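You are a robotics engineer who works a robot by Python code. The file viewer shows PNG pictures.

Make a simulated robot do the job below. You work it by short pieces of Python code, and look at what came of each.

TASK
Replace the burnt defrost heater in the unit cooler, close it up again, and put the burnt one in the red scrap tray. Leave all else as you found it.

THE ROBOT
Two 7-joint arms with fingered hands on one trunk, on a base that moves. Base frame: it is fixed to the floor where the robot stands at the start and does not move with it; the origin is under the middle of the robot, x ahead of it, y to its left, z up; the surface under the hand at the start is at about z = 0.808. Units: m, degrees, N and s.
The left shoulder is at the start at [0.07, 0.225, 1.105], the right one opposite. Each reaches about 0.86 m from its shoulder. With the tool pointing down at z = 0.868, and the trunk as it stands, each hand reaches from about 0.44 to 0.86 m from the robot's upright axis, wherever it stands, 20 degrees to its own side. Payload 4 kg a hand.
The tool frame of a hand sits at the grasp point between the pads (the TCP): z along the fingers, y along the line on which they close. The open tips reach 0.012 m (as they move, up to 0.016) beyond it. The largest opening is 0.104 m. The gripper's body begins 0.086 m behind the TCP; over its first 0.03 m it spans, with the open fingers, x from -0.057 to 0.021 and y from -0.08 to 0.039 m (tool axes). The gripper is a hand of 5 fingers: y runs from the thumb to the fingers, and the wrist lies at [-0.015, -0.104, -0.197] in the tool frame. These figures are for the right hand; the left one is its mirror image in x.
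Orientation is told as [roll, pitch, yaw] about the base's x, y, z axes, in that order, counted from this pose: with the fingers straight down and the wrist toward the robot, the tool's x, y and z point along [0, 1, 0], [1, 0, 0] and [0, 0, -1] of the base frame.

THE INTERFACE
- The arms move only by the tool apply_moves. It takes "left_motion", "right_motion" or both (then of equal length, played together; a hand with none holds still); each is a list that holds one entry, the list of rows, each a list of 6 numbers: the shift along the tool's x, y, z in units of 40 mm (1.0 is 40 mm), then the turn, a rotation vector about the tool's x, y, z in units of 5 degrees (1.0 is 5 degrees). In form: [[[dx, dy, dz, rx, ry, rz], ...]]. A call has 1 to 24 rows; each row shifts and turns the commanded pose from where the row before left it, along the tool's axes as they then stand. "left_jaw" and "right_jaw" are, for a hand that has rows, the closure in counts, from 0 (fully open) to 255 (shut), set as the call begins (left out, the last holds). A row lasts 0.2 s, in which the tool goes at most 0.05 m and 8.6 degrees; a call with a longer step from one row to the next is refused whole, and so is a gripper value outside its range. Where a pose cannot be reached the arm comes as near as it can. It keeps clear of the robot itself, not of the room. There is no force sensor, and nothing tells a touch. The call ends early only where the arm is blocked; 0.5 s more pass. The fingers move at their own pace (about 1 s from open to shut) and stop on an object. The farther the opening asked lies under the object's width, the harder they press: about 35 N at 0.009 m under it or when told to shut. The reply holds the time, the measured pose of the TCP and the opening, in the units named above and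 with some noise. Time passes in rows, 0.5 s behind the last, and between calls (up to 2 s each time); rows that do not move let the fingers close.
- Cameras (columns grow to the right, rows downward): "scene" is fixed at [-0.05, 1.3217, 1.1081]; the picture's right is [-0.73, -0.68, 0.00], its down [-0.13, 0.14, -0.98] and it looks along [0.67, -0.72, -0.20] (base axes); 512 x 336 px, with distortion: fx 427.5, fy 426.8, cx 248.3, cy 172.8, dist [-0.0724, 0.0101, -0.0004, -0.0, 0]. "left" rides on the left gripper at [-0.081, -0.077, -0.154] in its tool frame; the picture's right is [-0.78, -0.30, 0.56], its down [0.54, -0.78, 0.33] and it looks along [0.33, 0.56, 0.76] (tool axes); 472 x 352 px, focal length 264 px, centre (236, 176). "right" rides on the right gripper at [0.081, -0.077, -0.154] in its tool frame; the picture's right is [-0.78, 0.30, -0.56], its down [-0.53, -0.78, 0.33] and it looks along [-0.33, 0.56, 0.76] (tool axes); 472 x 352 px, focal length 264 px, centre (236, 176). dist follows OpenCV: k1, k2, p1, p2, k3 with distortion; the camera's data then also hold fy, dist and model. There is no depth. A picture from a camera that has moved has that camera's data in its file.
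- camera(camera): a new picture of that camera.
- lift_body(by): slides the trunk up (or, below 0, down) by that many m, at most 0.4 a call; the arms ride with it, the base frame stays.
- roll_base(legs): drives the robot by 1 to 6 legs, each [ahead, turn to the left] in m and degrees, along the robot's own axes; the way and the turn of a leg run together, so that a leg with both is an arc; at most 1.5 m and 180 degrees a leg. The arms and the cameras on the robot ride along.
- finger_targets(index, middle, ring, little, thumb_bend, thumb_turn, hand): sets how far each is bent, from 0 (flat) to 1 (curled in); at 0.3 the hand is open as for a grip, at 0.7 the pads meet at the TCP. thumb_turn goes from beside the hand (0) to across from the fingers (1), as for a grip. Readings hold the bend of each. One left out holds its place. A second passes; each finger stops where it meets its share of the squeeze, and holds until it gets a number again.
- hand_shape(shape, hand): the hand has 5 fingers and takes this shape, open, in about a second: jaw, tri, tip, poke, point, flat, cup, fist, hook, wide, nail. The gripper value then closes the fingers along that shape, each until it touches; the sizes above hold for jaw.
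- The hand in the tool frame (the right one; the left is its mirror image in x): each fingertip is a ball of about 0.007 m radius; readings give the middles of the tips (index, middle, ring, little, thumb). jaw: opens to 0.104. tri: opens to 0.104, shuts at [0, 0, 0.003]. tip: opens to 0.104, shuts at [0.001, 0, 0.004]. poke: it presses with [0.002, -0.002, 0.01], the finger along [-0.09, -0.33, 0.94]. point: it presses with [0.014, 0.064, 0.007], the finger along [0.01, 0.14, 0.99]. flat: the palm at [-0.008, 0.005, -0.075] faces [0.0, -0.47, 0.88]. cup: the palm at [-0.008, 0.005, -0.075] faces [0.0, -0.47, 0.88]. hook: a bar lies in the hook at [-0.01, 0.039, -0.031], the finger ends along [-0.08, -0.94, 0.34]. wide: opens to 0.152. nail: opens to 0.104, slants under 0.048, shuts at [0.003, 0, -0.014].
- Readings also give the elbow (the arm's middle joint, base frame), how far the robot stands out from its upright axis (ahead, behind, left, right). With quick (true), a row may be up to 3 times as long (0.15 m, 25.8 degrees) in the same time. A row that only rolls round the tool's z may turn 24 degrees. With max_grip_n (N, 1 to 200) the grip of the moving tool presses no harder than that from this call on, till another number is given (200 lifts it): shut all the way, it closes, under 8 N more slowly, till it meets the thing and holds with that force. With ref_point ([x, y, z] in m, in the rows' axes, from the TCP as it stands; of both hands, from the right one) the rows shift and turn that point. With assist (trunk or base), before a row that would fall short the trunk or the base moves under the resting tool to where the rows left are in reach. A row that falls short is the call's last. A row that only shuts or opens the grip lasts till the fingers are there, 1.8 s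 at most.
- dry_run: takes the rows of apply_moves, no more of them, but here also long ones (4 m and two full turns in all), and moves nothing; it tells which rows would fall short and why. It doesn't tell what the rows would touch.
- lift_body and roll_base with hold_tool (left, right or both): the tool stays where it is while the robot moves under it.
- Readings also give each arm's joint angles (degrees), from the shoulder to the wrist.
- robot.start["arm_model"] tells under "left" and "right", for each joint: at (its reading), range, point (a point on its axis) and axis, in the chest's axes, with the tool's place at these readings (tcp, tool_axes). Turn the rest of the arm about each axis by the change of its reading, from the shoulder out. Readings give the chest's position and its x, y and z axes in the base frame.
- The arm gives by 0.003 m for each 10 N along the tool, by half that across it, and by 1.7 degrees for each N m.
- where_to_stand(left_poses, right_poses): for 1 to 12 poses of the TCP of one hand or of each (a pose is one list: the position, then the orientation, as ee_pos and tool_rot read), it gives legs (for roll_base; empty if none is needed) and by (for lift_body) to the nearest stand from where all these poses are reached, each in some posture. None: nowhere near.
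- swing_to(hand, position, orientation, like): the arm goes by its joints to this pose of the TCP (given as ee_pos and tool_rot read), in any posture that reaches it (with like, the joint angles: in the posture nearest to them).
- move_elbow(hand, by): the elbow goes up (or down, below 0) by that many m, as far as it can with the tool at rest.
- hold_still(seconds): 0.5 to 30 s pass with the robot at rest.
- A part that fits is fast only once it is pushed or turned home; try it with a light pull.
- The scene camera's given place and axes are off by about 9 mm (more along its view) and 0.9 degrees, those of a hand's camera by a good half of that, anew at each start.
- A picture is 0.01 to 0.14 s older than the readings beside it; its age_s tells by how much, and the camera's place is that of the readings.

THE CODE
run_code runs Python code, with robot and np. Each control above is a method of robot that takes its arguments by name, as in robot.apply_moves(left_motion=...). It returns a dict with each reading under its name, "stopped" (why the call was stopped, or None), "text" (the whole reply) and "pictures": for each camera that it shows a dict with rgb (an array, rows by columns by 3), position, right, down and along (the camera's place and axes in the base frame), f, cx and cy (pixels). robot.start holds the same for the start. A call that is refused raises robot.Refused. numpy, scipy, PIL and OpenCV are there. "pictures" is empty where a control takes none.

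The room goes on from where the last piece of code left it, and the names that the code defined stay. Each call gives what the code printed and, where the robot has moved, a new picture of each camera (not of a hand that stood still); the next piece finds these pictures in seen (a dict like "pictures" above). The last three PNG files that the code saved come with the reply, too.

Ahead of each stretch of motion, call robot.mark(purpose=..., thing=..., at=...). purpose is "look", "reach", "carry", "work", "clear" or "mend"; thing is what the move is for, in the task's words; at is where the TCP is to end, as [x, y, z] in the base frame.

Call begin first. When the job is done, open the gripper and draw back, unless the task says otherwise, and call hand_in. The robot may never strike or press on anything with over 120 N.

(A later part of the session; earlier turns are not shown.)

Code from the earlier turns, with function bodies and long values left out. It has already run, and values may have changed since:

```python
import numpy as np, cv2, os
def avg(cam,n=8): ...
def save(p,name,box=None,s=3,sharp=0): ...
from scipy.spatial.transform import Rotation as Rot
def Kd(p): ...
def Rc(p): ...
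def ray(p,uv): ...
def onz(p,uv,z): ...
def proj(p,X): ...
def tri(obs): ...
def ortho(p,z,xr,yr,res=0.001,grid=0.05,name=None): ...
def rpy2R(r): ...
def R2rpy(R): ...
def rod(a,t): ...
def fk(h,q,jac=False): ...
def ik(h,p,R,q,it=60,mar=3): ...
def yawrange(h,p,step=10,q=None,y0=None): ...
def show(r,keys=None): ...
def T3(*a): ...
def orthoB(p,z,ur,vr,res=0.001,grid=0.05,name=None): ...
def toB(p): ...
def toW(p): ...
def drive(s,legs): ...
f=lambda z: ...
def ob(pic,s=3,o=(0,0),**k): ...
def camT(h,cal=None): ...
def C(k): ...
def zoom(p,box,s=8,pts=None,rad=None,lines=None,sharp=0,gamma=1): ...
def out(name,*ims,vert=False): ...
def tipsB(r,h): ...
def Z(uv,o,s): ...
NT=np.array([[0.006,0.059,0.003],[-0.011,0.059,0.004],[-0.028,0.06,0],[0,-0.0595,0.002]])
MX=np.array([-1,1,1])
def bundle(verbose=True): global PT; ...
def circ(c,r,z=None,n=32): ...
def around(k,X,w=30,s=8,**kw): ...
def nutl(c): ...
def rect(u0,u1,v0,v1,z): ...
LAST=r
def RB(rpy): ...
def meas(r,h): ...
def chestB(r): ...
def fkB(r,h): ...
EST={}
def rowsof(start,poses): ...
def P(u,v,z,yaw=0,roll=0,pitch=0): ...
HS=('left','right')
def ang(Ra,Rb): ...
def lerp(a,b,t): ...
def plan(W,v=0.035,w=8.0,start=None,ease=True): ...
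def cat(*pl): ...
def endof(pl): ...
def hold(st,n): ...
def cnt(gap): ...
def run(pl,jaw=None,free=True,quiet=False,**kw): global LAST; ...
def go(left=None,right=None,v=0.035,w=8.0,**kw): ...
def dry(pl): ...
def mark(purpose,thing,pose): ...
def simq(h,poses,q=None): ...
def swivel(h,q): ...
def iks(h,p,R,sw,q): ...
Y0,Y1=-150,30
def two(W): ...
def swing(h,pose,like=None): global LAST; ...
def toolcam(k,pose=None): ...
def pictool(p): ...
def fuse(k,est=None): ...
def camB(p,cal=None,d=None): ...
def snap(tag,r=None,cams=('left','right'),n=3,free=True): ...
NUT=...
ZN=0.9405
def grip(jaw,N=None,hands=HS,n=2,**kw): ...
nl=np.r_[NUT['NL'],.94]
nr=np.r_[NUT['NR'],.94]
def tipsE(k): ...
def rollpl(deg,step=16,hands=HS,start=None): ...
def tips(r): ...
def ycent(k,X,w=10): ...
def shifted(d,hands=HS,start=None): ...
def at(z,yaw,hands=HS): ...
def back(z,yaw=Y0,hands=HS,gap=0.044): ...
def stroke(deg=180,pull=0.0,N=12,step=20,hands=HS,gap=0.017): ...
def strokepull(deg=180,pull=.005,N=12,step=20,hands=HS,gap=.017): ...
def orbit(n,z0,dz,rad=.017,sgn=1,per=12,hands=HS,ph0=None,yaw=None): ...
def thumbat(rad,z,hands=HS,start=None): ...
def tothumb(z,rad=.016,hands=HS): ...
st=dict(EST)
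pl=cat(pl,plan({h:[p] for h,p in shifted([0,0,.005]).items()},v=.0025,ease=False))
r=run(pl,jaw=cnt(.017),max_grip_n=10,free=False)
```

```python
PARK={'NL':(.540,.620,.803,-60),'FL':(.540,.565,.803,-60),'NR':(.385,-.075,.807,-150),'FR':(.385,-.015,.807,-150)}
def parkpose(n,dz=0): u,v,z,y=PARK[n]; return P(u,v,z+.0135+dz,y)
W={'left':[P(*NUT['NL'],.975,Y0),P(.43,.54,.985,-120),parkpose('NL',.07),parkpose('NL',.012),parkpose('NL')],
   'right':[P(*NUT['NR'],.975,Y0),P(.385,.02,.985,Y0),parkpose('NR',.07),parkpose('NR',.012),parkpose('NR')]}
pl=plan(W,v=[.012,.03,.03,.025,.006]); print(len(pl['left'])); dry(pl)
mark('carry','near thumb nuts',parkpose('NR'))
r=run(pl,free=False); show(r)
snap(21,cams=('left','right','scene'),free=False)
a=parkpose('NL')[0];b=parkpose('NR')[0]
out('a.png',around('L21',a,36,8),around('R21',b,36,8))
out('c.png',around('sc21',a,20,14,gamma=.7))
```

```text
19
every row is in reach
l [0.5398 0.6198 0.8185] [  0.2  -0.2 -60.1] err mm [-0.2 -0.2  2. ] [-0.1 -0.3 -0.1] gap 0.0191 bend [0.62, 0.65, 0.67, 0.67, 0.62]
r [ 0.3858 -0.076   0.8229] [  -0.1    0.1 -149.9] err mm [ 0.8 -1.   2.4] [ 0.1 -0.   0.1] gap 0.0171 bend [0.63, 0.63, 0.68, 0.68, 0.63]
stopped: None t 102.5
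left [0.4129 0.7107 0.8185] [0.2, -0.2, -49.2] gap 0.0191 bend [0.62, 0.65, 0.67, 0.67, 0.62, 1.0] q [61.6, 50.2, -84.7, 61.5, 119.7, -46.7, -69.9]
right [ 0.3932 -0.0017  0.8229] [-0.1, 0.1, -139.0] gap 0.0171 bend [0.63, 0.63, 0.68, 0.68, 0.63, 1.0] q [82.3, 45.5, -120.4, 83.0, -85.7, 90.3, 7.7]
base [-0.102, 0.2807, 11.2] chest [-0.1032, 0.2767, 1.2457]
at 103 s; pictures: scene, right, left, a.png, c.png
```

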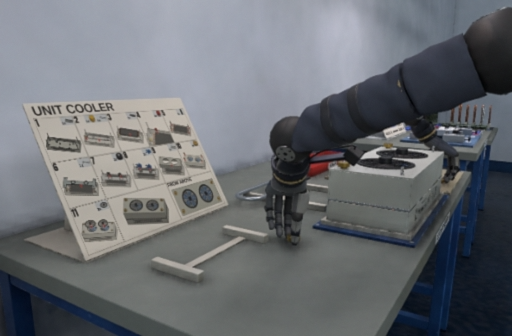

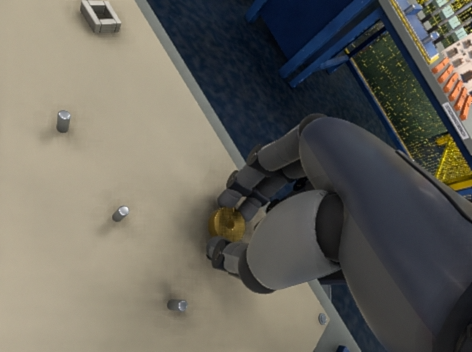

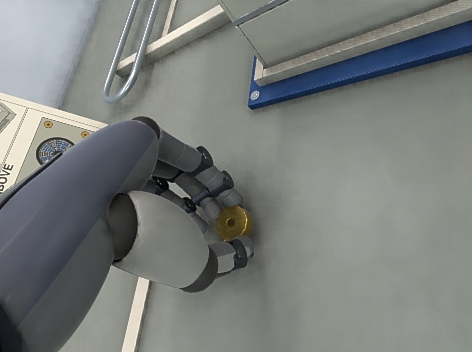

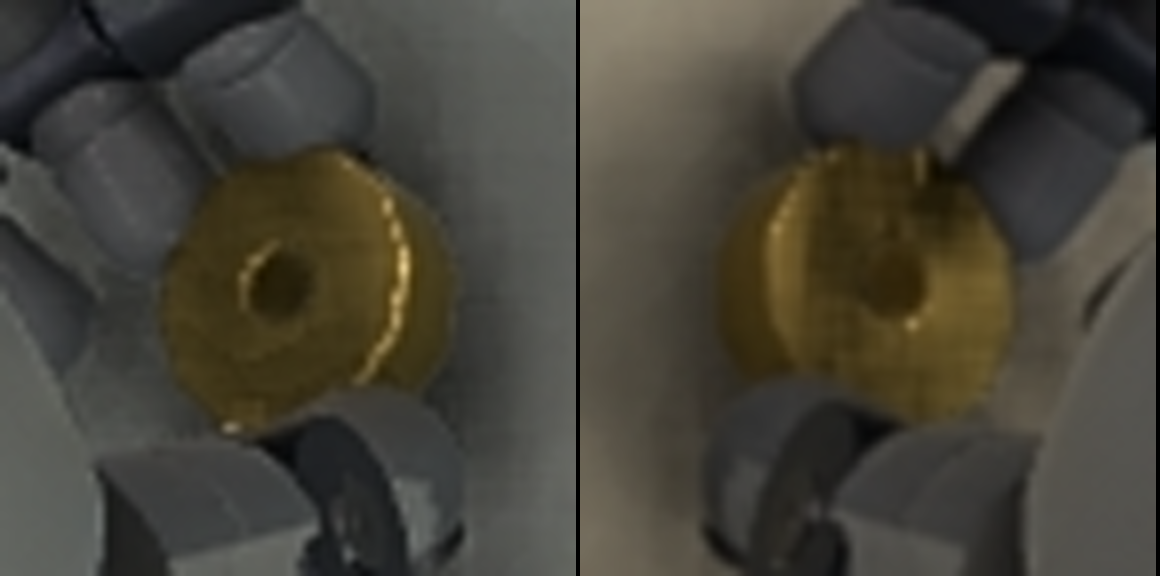

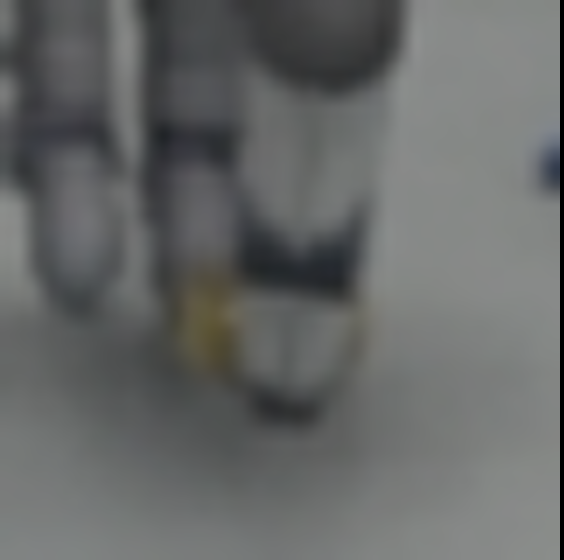

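```python
mark('clear','near thumb nuts',parkpose('NR',.07))
r=grip(cnt(.044),n=1); snap(22,cams=('left','right','scene'))
CUR={'left':'FL','right':'FR'}
W={'left':[parkpose('NL',.05),P(.52,.57,.975,-105),P(*NUT['FL'],.985,Y0)],
   'right':[parkpose('NR',.05),P(.43,-.01,.975,Y0),P(*NUT['FR'],.985,Y0)]}
pl=plan(W,v=[.02,.03,.03]); dry(pl)
mark('reach','far thumb nuts',P(*NUT['FR'],ZN))
r=run(pl); show(r); snap(23,cams=('left','right','scene'))
fl=np.r_[NUT['FL'],.9415];fr=np.r_[NUT['FR'],.9415]
out('a.png',around('L22',a,36,8),around('R22',b,36,8))
out('b.png',zoom(C('L23'),(100,100,400,352),4,pts=[fl,PT['nNL'],PT['cFL'],PT['cNL'],PT['uFL']],lines=[circ(fl,.013)]))
out('c.png',zoom(C('R23'),(60,0,360,352),4,pts=[fr,PT['nNR'],PT['cFR'],PT['cNR']],lines=[circ(fr,.013)]))
```

```text
l [0.5398 0.6199 0.8187] [  0.2  -0.1 -60.1] err mm [-0.2 -0.1  2.2] [ 0.  -0.2 -0.1] gap 0.0433 bend [0.53, 0.53, 0.53, 0.52, 0.53]
r [ 0.384  -0.0751  0.8211] [  -0.1    0.1 -149.9] err mm [-1.  -0.1  0.6] [ 0.1 -0.   0.1] gap 0.0423 bend [0.53, 0.52, 0.53, 0.53, 0.54]
every row is in reach
l [0.5026 0.4705 0.9853] [   0.     0.1 -150.3] err mm [-0.6 -1.   0.3] [ 0.  -0.1 -0.3] gap 0.0435 bend [0.53, 0.53, 0.53, 0.52, 0.53]
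r [0.5026 0.1144 0.9853] [  -0.2    0.  -149.9] err mm [-1.4 -0.7  0.3] [0.2 0.1 0.1] gap 0.0423 bend [0.53, 0.53, 0.53, 0.53, 0.54]
stopped: None t 107.5
left [0.4046 0.5571 0.9853] [0.0, 0.1, -139.4] gap 0.0435 bend [0.53, 0.53, 0.53, 0.52, 0.53, 1.0] q [81.2, 25.9, -84.8, 55.8, 115.0, -105.0, -117.4]
right [0.4719 0.2074 0.9853] [-0.2, 0.0, -139.0] gap 0.0423 bend [0.53, 0.53, 0.53, 0.53, 0.54, 1.0] q [93.9, 14.8, -112.8, 57.7, -68.1, 110.3, 10.3]
base [-0.102, 0.2807, 11.2] chest [-0.1031, 0.277, 1.2504]
at 107 s; pictures: scene, right, left, a.png, b.png, c.png
```

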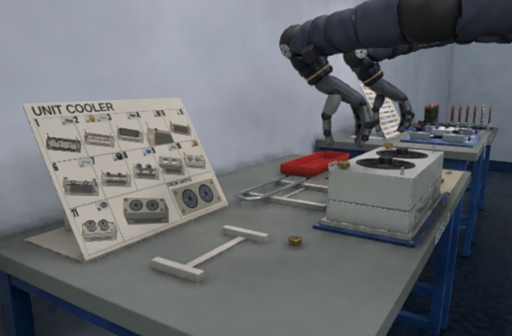

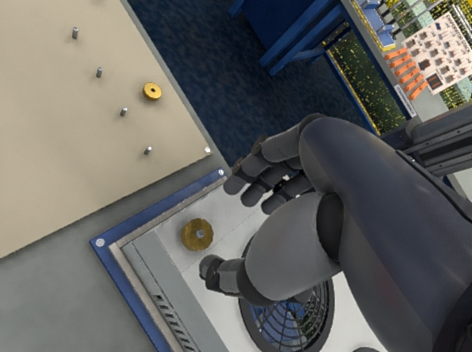

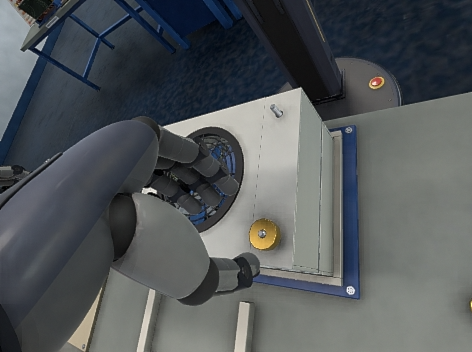

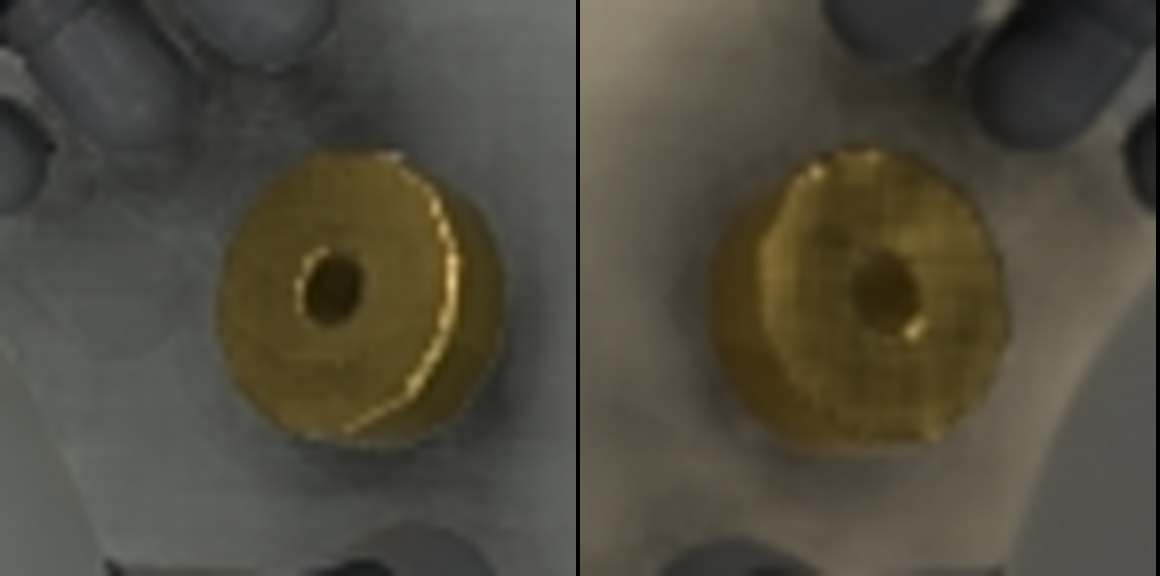

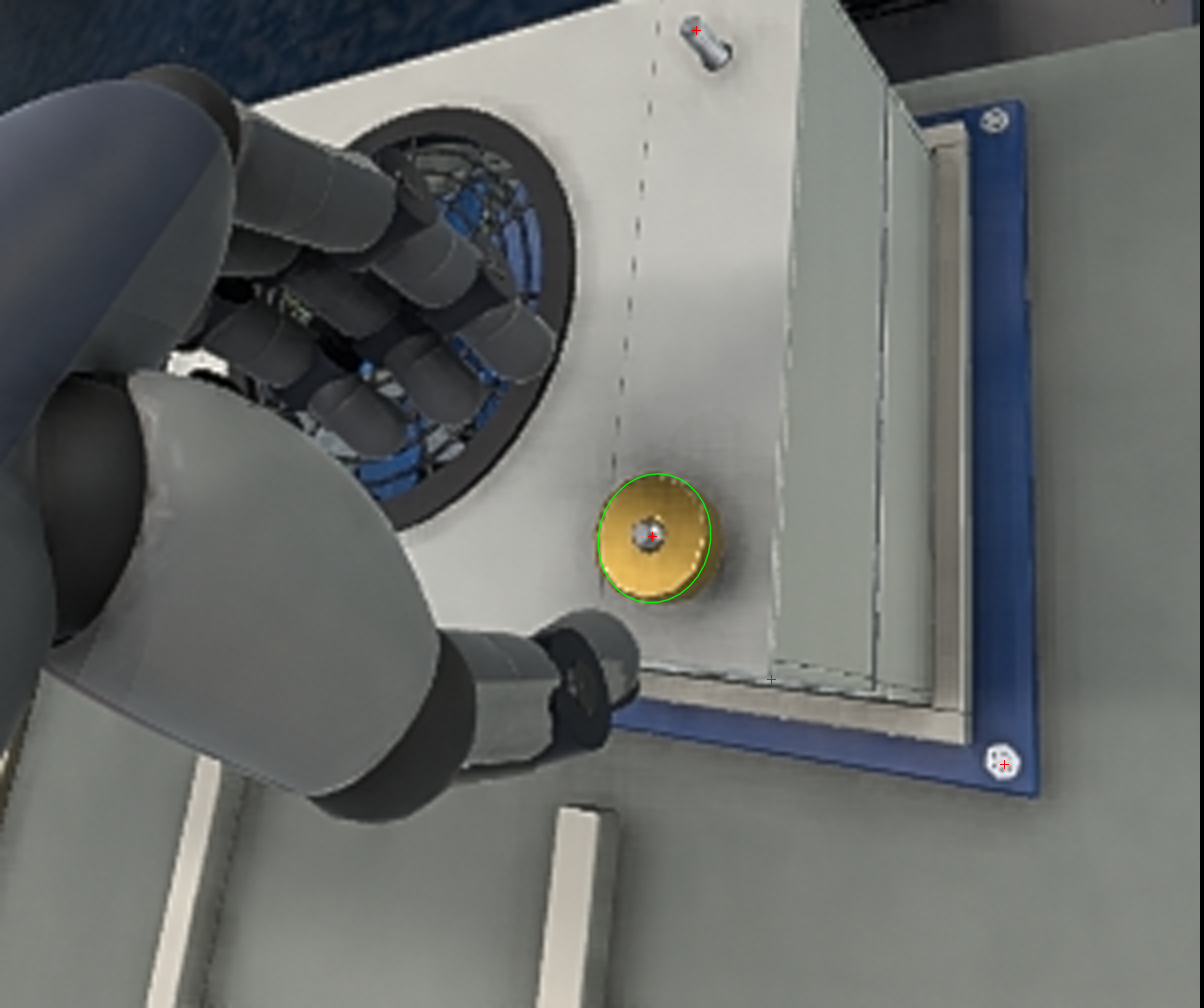

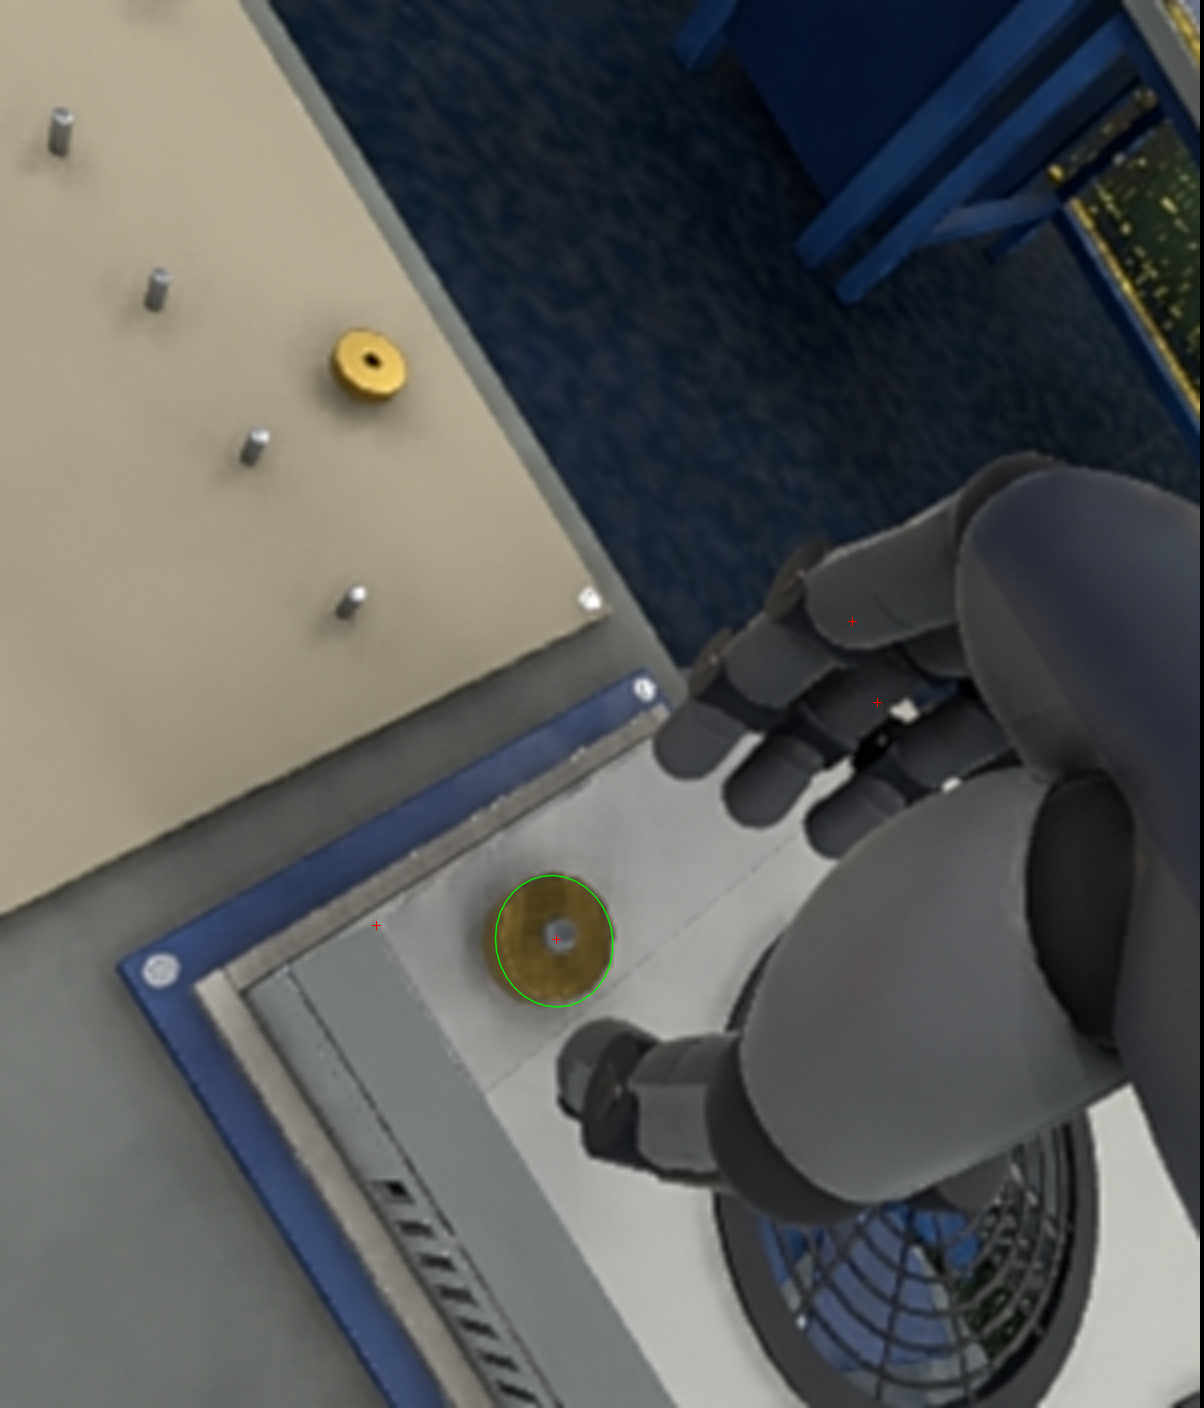

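```python
ob('L23',4,(100,100),nFL=(648,534),nNL=(692,26),uFL=(1002,761),uNL=(994,120),cFL=(772,677))
ob('R23',4,(60,0),nFR=(560,934),cFR=(377,922),uNR=(645,688),bsNL=(590,599),p1=(357,594),p2=(260,436),p3=(161,274),p4=(64,115),uFR=(160,970),pkNR=(372,359))
ob('R1',uFR=(10,744))
print('parked left nut top',onz(C('L22'),proj(C('L22'),a)[0]+(np.array([331,289])/8-36),.812),onz(C('L22'),proj(C('L22'),a)[0]+(np.array([331,289])/8-36),.817))
go(**{h:[at(.96,Y0)[h],p] for h,p in at(.9408,Y0).items()},v=[.02,.01],quiet=True)
mark('work','far thumb nuts: unscrew',P(*NUT['FR'],ZN))
snap(24,cams=('left','right','scene')); print(ycent('sc24',fl-[0,0,.005],8))
r=stroke(180,N=20,step=15); tips(r)
snap(25,free=False)
out('a.png',around('L25',fl,36,8),around('R25',fr,36,8))
```

```text
parked left nut top [0.5386 0.6192 0.812 ] [0.5351 0.6201 0.817 ]
[ 341.99  160.41 3747.  ]
l [0.5023 0.4695 0.9416] [ 0.2 -0.3 29.7] err mm [-0.7 -2.   0.8] [ 0.3 -0.1 -0.2] gap 0.0191 bend [0.63, 0.64, 0.68, 0.68, 0.62]
r [0.5033 0.1153 0.9413] [-0.1 -0.1 30.1] err mm [-0.8 -0.1  0.2] [-0.1 -0.1  0.1] gap 0.0177 bend [0.63, 0.64, 0.68, 0.68, 0.62]
   l tips mm [[-5.7, 16.6, 4.0], [10.8, 15.7, 4.0], [-0.5, -17.8, 2.8]]
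   r tips mm [[6.8, 15.7, 4.3], [-10.4, 14.7, 3.7], [1.2, -18.2, 2.6]]
at 113 s; pictures: scene, right, left, a.png
```

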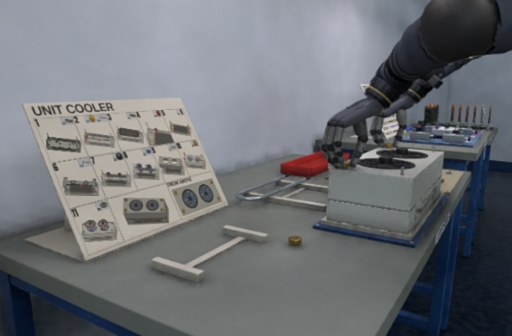

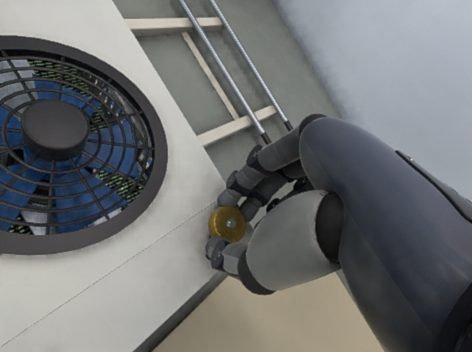

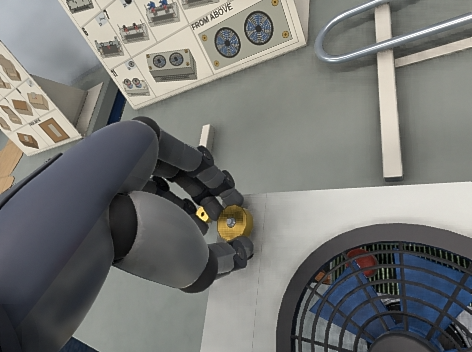

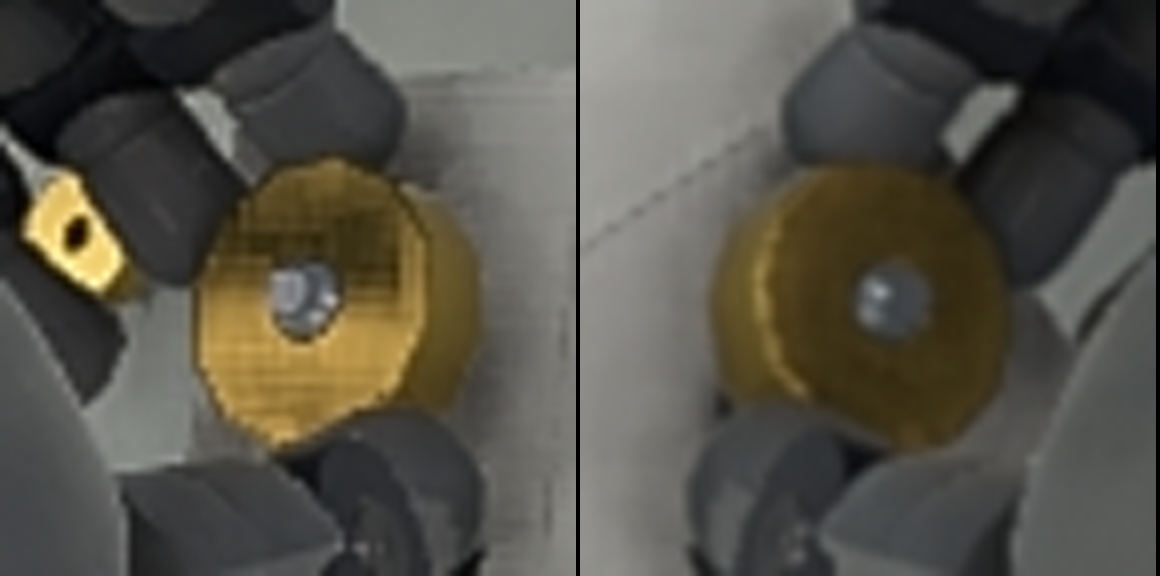

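```python
mark('work','far thumb nuts: spin off with the thumb',P(*NUT['FR'],.945))
tothumb(.9372)
r=run(orbit(4,.9372,.0034,rad=.0118),free=False); tips(r)
snap('o4',cams=('left','right','scene'),free=False); print(ycent('sco4',fl-[0,0,.002],8))
out('a.png',around('Lo4',fl,36,8),around('Ro4',fr,36,8))
out('c.png',around('sc24',fl,20,14,gamma=.7),around('sco4',fl,20,14,gamma=.7))
```

```text
l [0.5294 0.4869 0.9444] [ 0.  -0.1 30. ] err mm [-0.4  0.   0.8] [ 0.1 -0.1  0. ] gap 0.0725 bend [0.43, 0.43, 0.43, 0.43, 0.42]
r [0.5294 0.1295 0.9458] [-0.1 -0.1 29.9] err mm [-1.1 -1.   2.2] [-0.  -0.1 -0.1] gap 0.072 bend [0.43, 0.43, 0.43, 0.44, 0.42]
   l tips mm [[-6.1, 41.8, 3.3], [10.7, 41.1, 4.4], [0.4, -47.9, 1.5]]
   r tips mm [[5.8, 42.3, 3.9], [-10.9, 41.4, 4.3], [-1.6, -46.9, 2.4]]
[ 342.01  159.4  3991.  ]
at 126 s; pictures: scene, right, left, a.png, c.png
```

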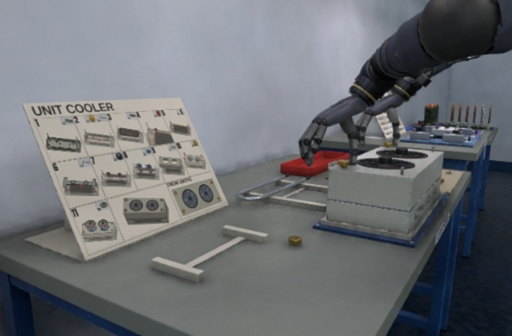

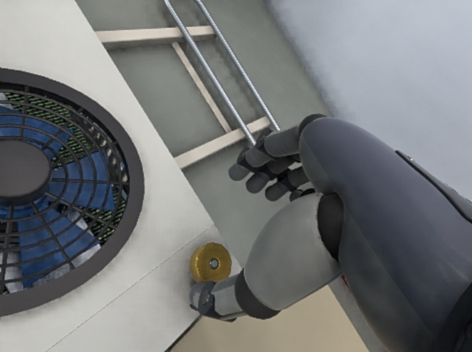

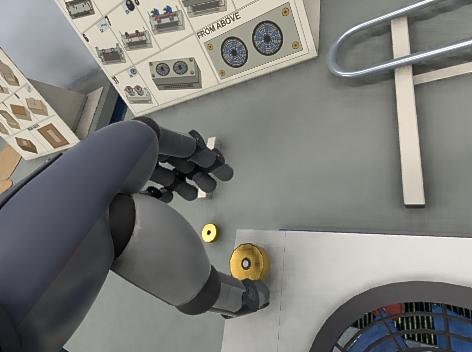

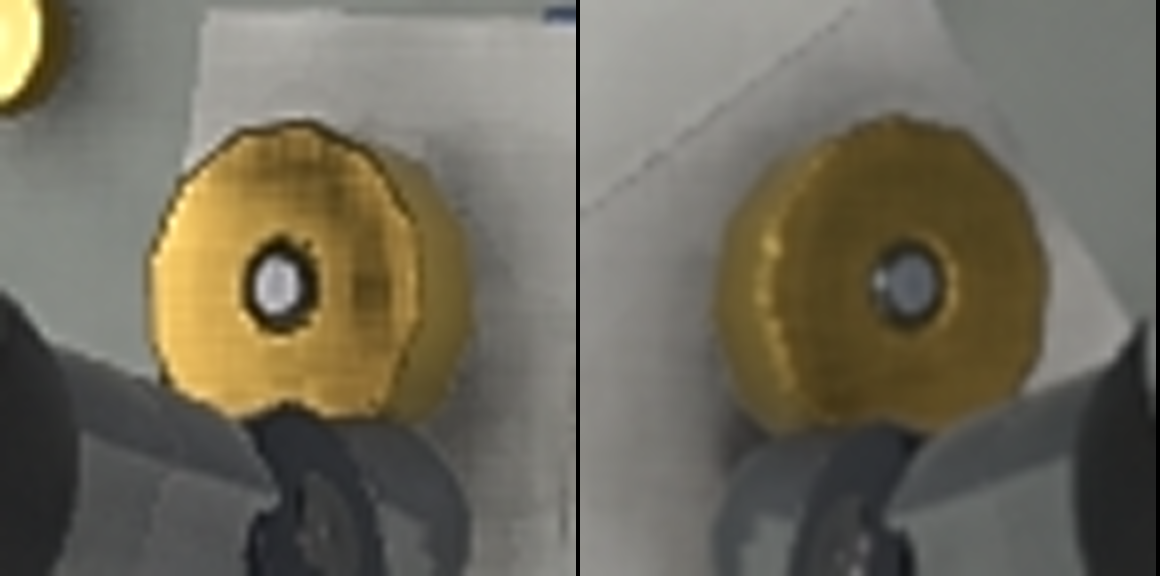

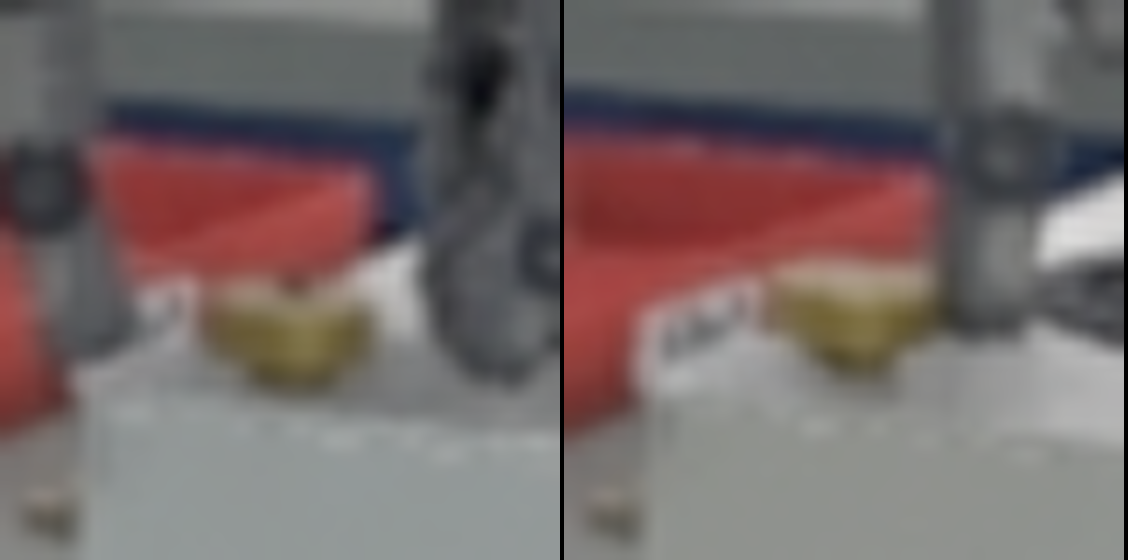

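```python
r=run(orbit(2,.9400,.0012,rad=.0118),free=False,quiet=True)
go(**at(.9452,30),v=.012,jaw=cnt(.05),quiet=True)
snap(26,cams=('left','right','scene'))
st=dict(EST); pl=hold(st,1); pl=cat(pl,plan({h:[p] for h,p in shifted([0,0,.005]).items()},v=.0025,ease=False))
r=run(pl,jaw=cnt(.017),max_grip_n=10,free=False); tips(r)
snap(27,cams=('left','right','scene'),free=False)
out('a.png',around('L26',fl,28,11),around('L27',fl,28,11))
out('b.png',around('R26',fr,28,11),around('R27',fr,28,11))
for n,o in dict(pk=[('L22',proj(C('L22'),a)[0]+(np.array([331,289])/8-36)),('Lo4',(209.3,233.2)),('L25',proj(C('L25'),fl)[0].astype(int)+(np.array([76,232])/8-36))]).items(): print(tri([(C(k),uv) for k,uv in o]))
```

```text
l [0.503  0.4708 0.9533] [ 0.1  0.  30.2] err mm [-0.6 -0.8  2.5] [0.1 0.  0.1] gap 0.0198 bend [0.62, 0.63, 0.67, 0.67, 0.62]
r [0.5051 0.1147 0.951 ] [ 0.  -0.1 30. ] err mm [ 0.9 -0.2  0.2] [ 0. -0.  0.] gap 0.0198 bend [0.62, 0.65, 0.67, 0.67, 0.62]
   l tips mm [[-5.4, 16.7, 3.4], [10.8, 16.6, 4.3], [0.3, -17.9, 2.3]]
   r tips mm [[5.8, 18.2, 3.7], [-10.9, 14.1, 3.1], [0.7, -16.3, 1.7]]
(array([0.538, 0.619, 0.812]), [array([ 0.8, -0.3]), array([-0.1, -0.5]), array([-0.1,  0.1])])
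at 134 s; pictures: scene, right, left, a.png, b.png
```

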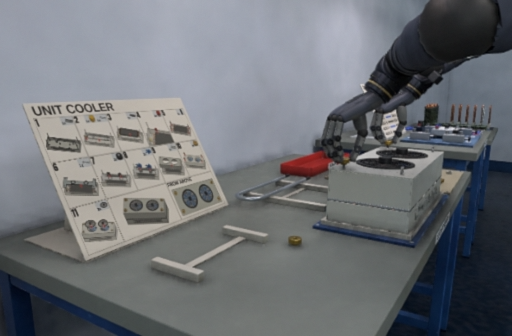

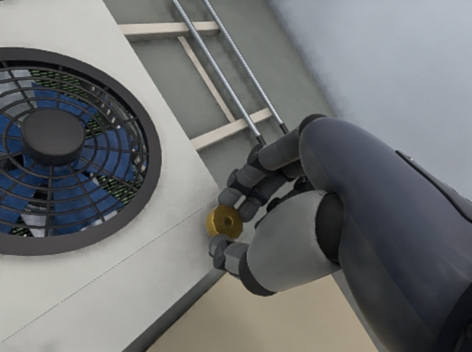

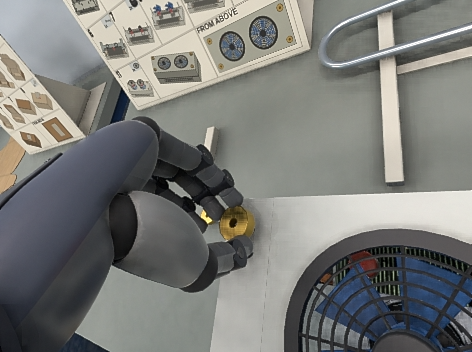

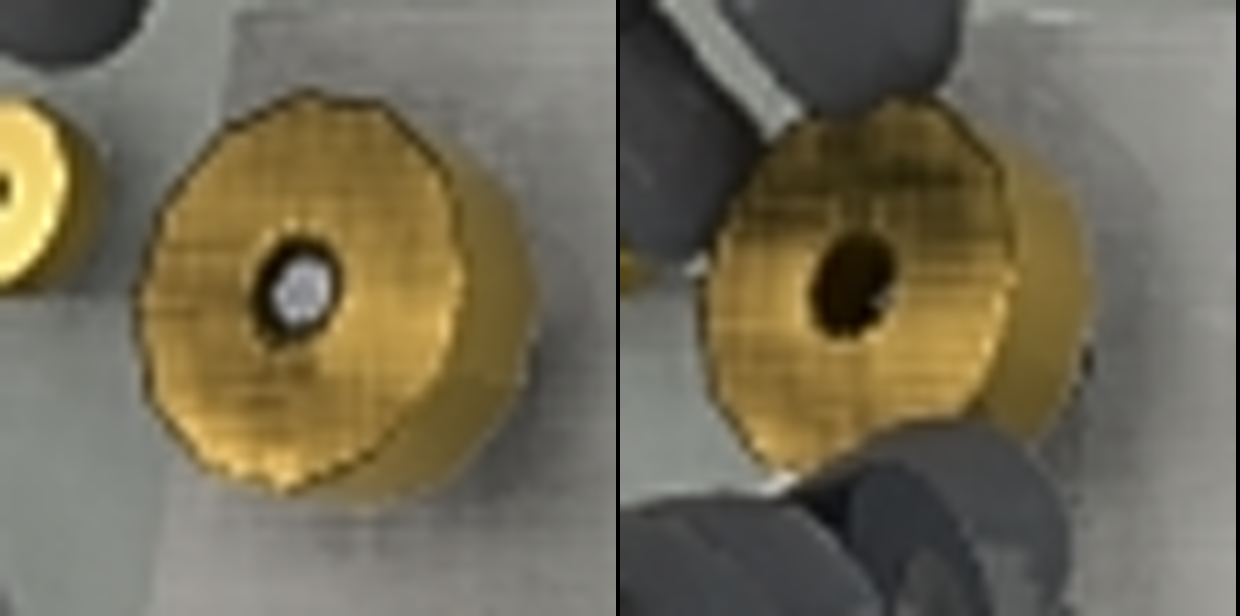

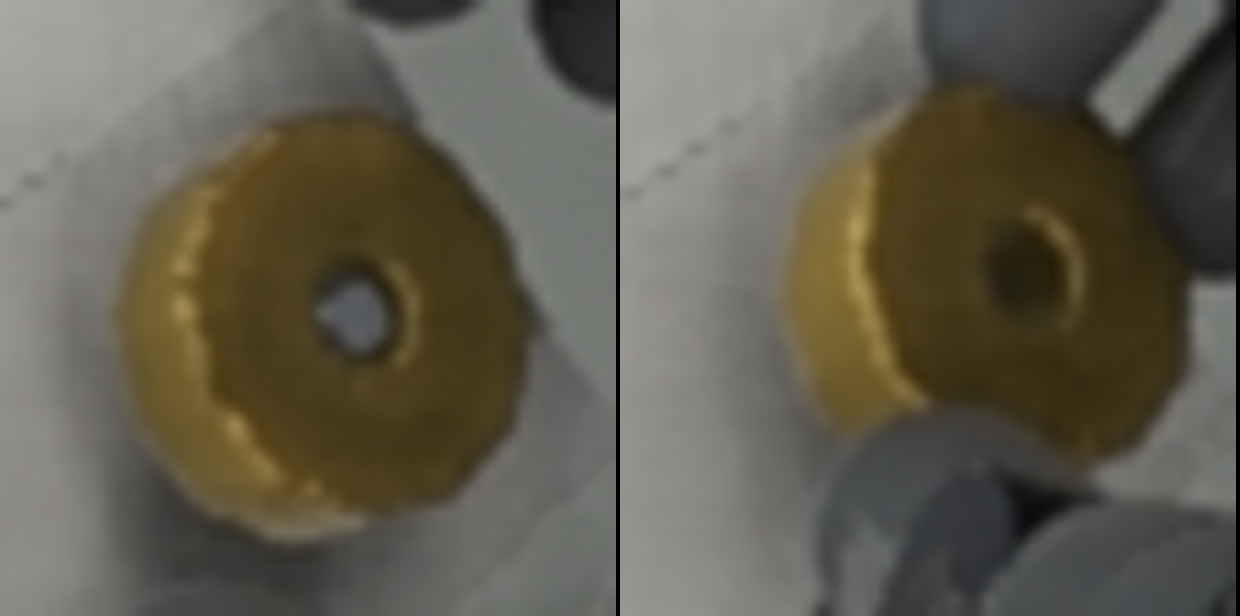

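```python
PARK['NL']=(.5385,.6192,.799,-60); PARK['FL']=(.540,.565,.799,-30); PARK['FR']=(.385,-.015,.8075,0)
mark('carry','far thumb nuts',parkpose('FR'))
W={'left':[P(*NUT['FL'],.975,30),parkpose('FL',.165)],'right':[P(*NUT['FR'],.975,30),parkpose('FR',.157)]}
r=run(plan(W,v=[.012,.03]))
def trunk(by):
    global LAST
    z0=LAST['chest position'][2]; r=robot.lift_body(by=by); LAST=r
    for h in HS:
        m=meas(r,h); e=(EST[h][0]+[0,0,by],EST[h][1]); print(h[0],m[0],'err',np.round((m[0]-e[0])*1000,1)); EST[h]=e
    print('chest',z0,'->',r['chest position'][2],r['stopped']); return r
r=trunk(-0.09)
snap(28,cams=('left','right'))
pl=plan({'left':[parkpose('FL',.012),parkpose('FL')],'right':[parkpose('FR',.012),parkpose('FR')]},v=[.025,.006]); dry(pl)
r=run(pl,free=False); show(r)
snap(29,free=False)
mark('clear','far thumb nuts',parkpose('FR',.07))
r=grip(cnt(.044),n=1); snap(30,cams=('left','right','scene'))
a=parkpose('FL')[0];b=parkpose('FR')[0]
out('a.png',around('L29',a,36,8),around('L30',a,36,8))
out('b.png',around('R29',b,36,8),around('R30',b,36,8))
```

```text
l [0.5399 0.5652 0.9793] [ -0.1  -0.1 -29.8] err mm [-0.1  0.2  1.8] [-0.1 -0.   0.2] gap 0.0181 bend [0.63, 0.64, 0.68, 0.68, 0.62]
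r [ 0.3843 -0.0146  0.9812] [0.  0.1 0. ] err mm [-0.7  0.4  3.2] [-0.   0.1 -0. ] gap 0.017 bend [0.62, 0.65, 0.68, 0.68, 0.63]
l [0.5394 0.5658 0.8912] err [-0.6  0.8  3.2]
r [ 0.3845 -0.0149  0.8918] err [-0.3  0.   3. ]
chest 1.2468 -> 1.156 None
every row is in reach
l [0.5389 0.5649 0.8149] [ -0.1  -0.2 -30.2] err mm [-1.1 -0.1  2.4] [-0.2 -0.1 -0.2] gap 0.0197 bend [0.63, 0.64, 0.68, 0.68, 0.62]
r [ 0.3853 -0.0131  0.824 ] [-0.1  0.1  0.1] err mm [0.3 1.9 3. ] [-0.1  0.1  0.1] gap 0.0174 bend [0.62, 0.65, 0.69, 0.68, 0.63]
stopped: None t 140.4
left [0.4224 0.6566 0.8149] [-0.1, -0.2, -19.3] gap 0.0197 bend [0.63, 0.64, 0.68, 0.68, 0.62, 1.0] q [72.2, 57.9, -90.5, 91.8, 75.1, -37.9, 7.7]
right [0.3808 0.06   0.824 ] [-0.1, 0.1, 11.0] gap 0.0174 bend [0.62, 0.65, 0.69, 0.68, 0.63, 1.0] q [95.5, 77.8, -126.0, 129.8, -149.7, 51.0, -102.4]
base [-0.102, 0.2807, 11.2] chest [-0.1034, 0.2772, 1.156]
l [0.5391 0.5648 0.8146] [ -0.1  -0.1 -30.2] err mm [-0.9 -0.2  2.1] [-0.1 -0.  -0.2] gap 0.0433 bend [0.53, 0.54, 0.53, 0.53, 0.53]
r [ 0.3854 -0.0132  0.8235] [-0.1  0.1  0.1] err mm [0.4 1.8 2.5] [-0.1  0.1  0.1] gap 0.0434 bend [0.53, 0.54, 0.53, 0.53, 0.53]
at 142 s; pictures: scene, right, left, a.png, b.png
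```

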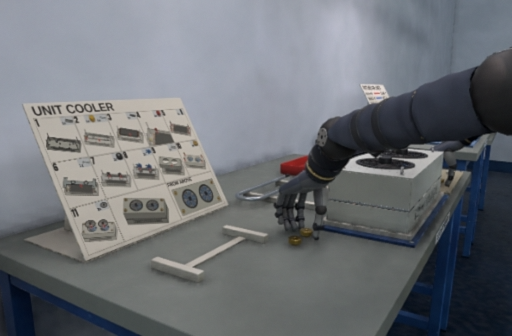

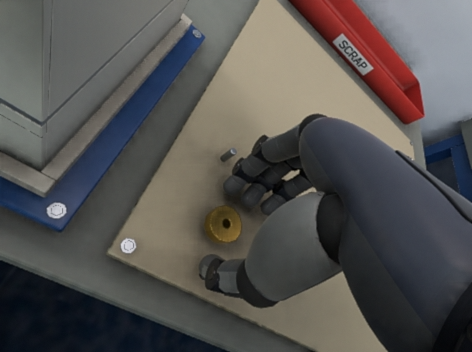

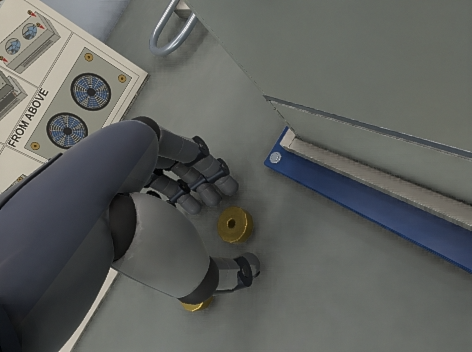

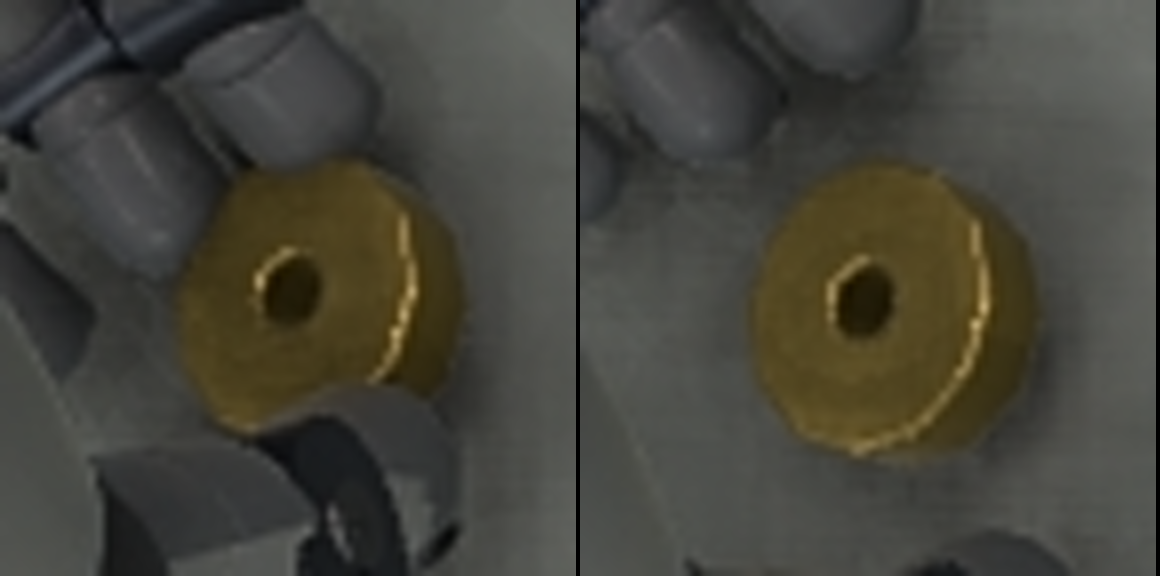

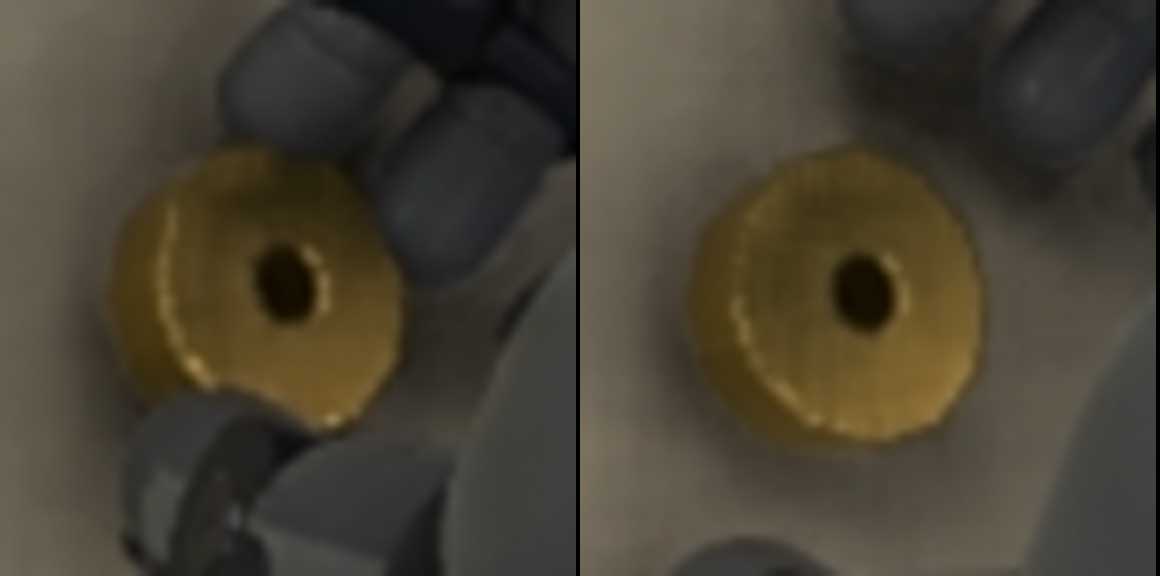

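```python
for h in HS: EST[h]=lerp(EST[h],meas(LAST,h),0.7)
HC=np.array([.4435,.2930]); HL=.1996
def sidegrip(c,z,gap,half=HL,tilt=8,yawo=4,rot=0):
    """poses with the middle of index and thumb tips at height z, their surfaces 'gap' off the end faces"""
    o={}; Rz=Rot.from_euler('z',rot,degrees=True).as_matrix()
    for h,s in (('left',1),('right',-1)):
        R=Rz@RB([-s*tilt,0,s*yawo]); mid=np.array([-s*.003,0,.0028])
        o[h]=(np.r_[c,z]+Rz@np.array([0,s*(half+.0075+gap),0])-R@mid,R)
    return o
g=sidegrip(HC,.905,0)
for h in HS: print(h,g[h][0],'z axis',g[h][1][:,2],[np.round(g[h][0]+g[h][1]@(t*(MX if h=='left' else 1)),4) for t in NT])
HP=np.array([.428,.783])
seq=[sidegrip(HC,.905,.010),sidegrip(HC,.905,-.007),sidegrip(HC,1.005,-.007),sidegrip(HP,1.005,-.007),sidegrip(HP,.8405,-.007),sidegrip(HP,.8405,.004),sidegrip(HP,.97,.004)]
dry(plan({h:[s[h] for s in seq] for h in HS}))
```

```text
left [0.4433 0.5035 0.9074] z axis [ 0.0097 -0.1388 -0.9903] [array([0.5026, 0.5012, 0.9052]), array([0.5014, 0.5179, 0.9019]), array([0.5012, 0.5353, 0.9035]), array([0.3839, 0.499 , 0.9054])]
right [0.4433 0.0825 0.9074] z axis [ 0.0097  0.1388 -0.9903] [array([0.5026, 0.0848, 0.9052]), array([0.5014, 0.0681, 0.9019]), array([0.5012, 0.0507, 0.9035]), array([0.3839, 0.087 , 0.9054])]
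right hand would fall short: row 17, 18, 19, 20, 21, 22, 23, 24 (row 17: the arm would meet the robot's body; short by 0.029 m and 0.0 degrees; no clear posture reaches the last pose from here; it does with the tool turned by [9.0, 12.0, 2.0] degrees about the base axes; with assist the robot looks for a place from which the rows are in reach)
at 142 s; pictures: scene
```

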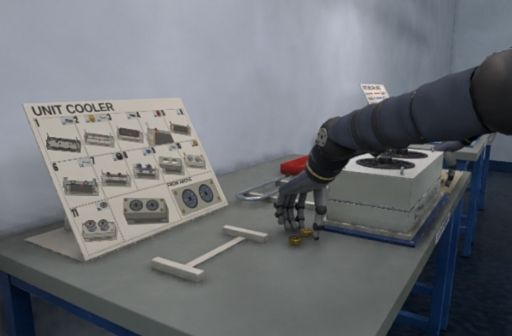

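```python
def baseB(): 
    c,Rch=chestB(LAST); return c,np.degrees(np.arctan2(Rch[1,0],Rch[0,0]))
def asif(pose,turn,ahead=0,up=0):
    c,hd=baseB(); c=np.r_[c[:2],0]; e=drive([c[0],c[1],hd],[[ahead,turn]]); Rz=Rot.from_euler('z',-turn,degrees=True).as_matrix()
    return (c+Rz@(pose[0]-np.r_[e[:2],up]),Rz@pose[1])
def dryif(seq,turn,ahead=0,up=0,hands=HS):
    W={h:[asif(s[h],turn,ahead,up) for s in seq] for h in hands}; pl=plan(W,v=.05); print('turn',turn,'ahead',ahead,end=': '); dry(pl)
for t,ah in ((10,0),(15,0),(20,0),(15,.03),(20,.04)): dryif(seq,t,ah)
```

```text
turn 10 ahead 0: every row is in reach
turn 15 ahead 0: every row is in reach
turn 20 ahead 0: every row is in reach
turn 15 ahead 0.03: right hand would fall short: row 7, 8, 9 (row 7: joint 4 at its end (1 is at the shoulder); short by 0.05 m and 0.0 degrees; another posture of the arm reaches the last pose; with assist the robot looks for a place from which the rows are in reach)
turn 20 ahead 0.04: right hand would fall short: row 5, 6, 7, 8, 9, 10, 11, 12, 13, 14, 15, 16, 17, 18 (row 5: joint 4 at its end (1 is at the shoulder); short by 0.006 m and 1.0 degrees; another posture of the arm reaches the last pose; with assist the robot looks for a place from which the rows are in reach)
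at 142 s; pictures: scene
```

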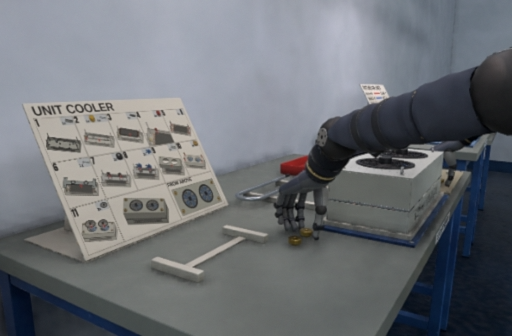

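```python
TURN=14
g=sidegrip(HC,.975,.013); pre={h:asif(g[h],TURN) for h in HS}
W={'left':[(EST['left'][0]+[0,0,.06],EST['left'][1]),lerp((np.array([.53,.545,.975]),EST['left'][1]),pre['left'],.15),pre['left']],
   'right':[(EST['right'][0]+[0,0,.05],EST['right'][1]),lerp((EST['right'][0]+[0,0,.11],EST['right'][1]),pre['right'],.5),pre['right']]}
pl=plan(W,v=[.025,.035,.035]); dry(pl)
mark('reach','housing of the unit cooler',g['right'])
r=run(pl)
def base(legs,**kw):
    global LAST
    c0,h0=baseB(); r=robot.roll_base(legs=legs,**kw); LAST=r; c1,h1=baseB()
    Rz=Rot.from_euler('z',h1-h0,degrees=True).as_matrix()
    for h in HS:
        m=meas(r,h); e=(c1+Rz@(EST[h][0]-c0),Rz@EST[h][1]) if 'hold_tool' not in kw else m
        print(h[0],m[0],'err',np.round((m[0]-e[0])*1000,1)); EST[h]=lerp(e,m,.4)
    print('base',c1,round(h1,2),r['stopped']); return r
r=base([[0,TURN]])
snap(31,cams=('left','right','scene'))
pl=plan({h:[g[h],sidegrip(HC,.905,.010)[h]] for h in HS},v=.014); r=run(pl,jaw=0); show(r)
snap(32,cams=('left','right','scene'))
K=[PT[n] for n in ('nNL','nFL','cNL','cFL','uNL','uFL','hubL','nNR','nFR','cNR','cFR','hubR','uNR')]
out('a.png',zoom(C('L32'),(0,0,472,352),3,pts=K));out('b.png',zoom(C('R32'),(0,0,472,352),3,pts=K))
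```

```text
every row is in reach
l [0.4845 0.3893 0.9778] [-7.7  0.1 -9.8] err mm [ 1.4 -1.4  0.4] [0.3 0.  0.2] gap 0.0433 bend [0.53, 0.54, 0.53, 0.53, 0.53]
r [ 0.3755 -0.0444  0.9768] [  8.1  -0.2 -18.3] err mm [ 0.6 -1.5 -0.6] [ 0.  -0.2 -0.3] gap 0.0435 bend [0.53, 0.54, 0.53, 0.53, 0.53]
l [0.4445 0.5157 0.979 ] err [ 1.5  0.6 -3.8]
r [0.4435 0.0684 0.9768] err [ 0.2  0.2 -5.7]
base [-0.0497  0.2901  1.1581] 14.28 None
l [0.4443 0.5153 0.9032] [-7.7  0.1  4. ] err mm [ 1.   1.8 -4.2] [ 0.3  0.1 -0. ] gap 0.0979 bend [0.31, 0.3, 0.3, 0.34, 0.33]
   off by [ 0.001   0.0018 -0.0042]
r [0.4435 0.0716 0.9037] [ 8.  -0.2 -4.2] err mm [ 0.3 -0.9 -3.7] [-0.  -0.2 -0.2] gap 0.0983 bend [0.3, 0.3, 0.3, 0.31, 0.34]
stopped: None t 147.8
left [0.3388 0.59   0.9032] [-7.7, 0.1, 14.9] gap 0.0979 bend [0.31, 0.3, 0.3, 0.34, 0.33, 0.98] q [79.7, 44.0, -88.8, 114.5, 49.7, -65.2, 70.7]
right [0.422  0.1542 0.9037] [8.0, -0.2, 6.7] gap 0.0983 bend [0.3, 0.3, 0.3, 0.31, 0.34, 0.97] q [101.3, 89.5, -115.5, 136.7, -135.7, 61.7, -98.8]
base [-0.1045, 0.2761, 25.2] chest [-0.1037, 0.276, 1.1578]
at 148 s; pictures: scene, right, left, a.png, b.png
```

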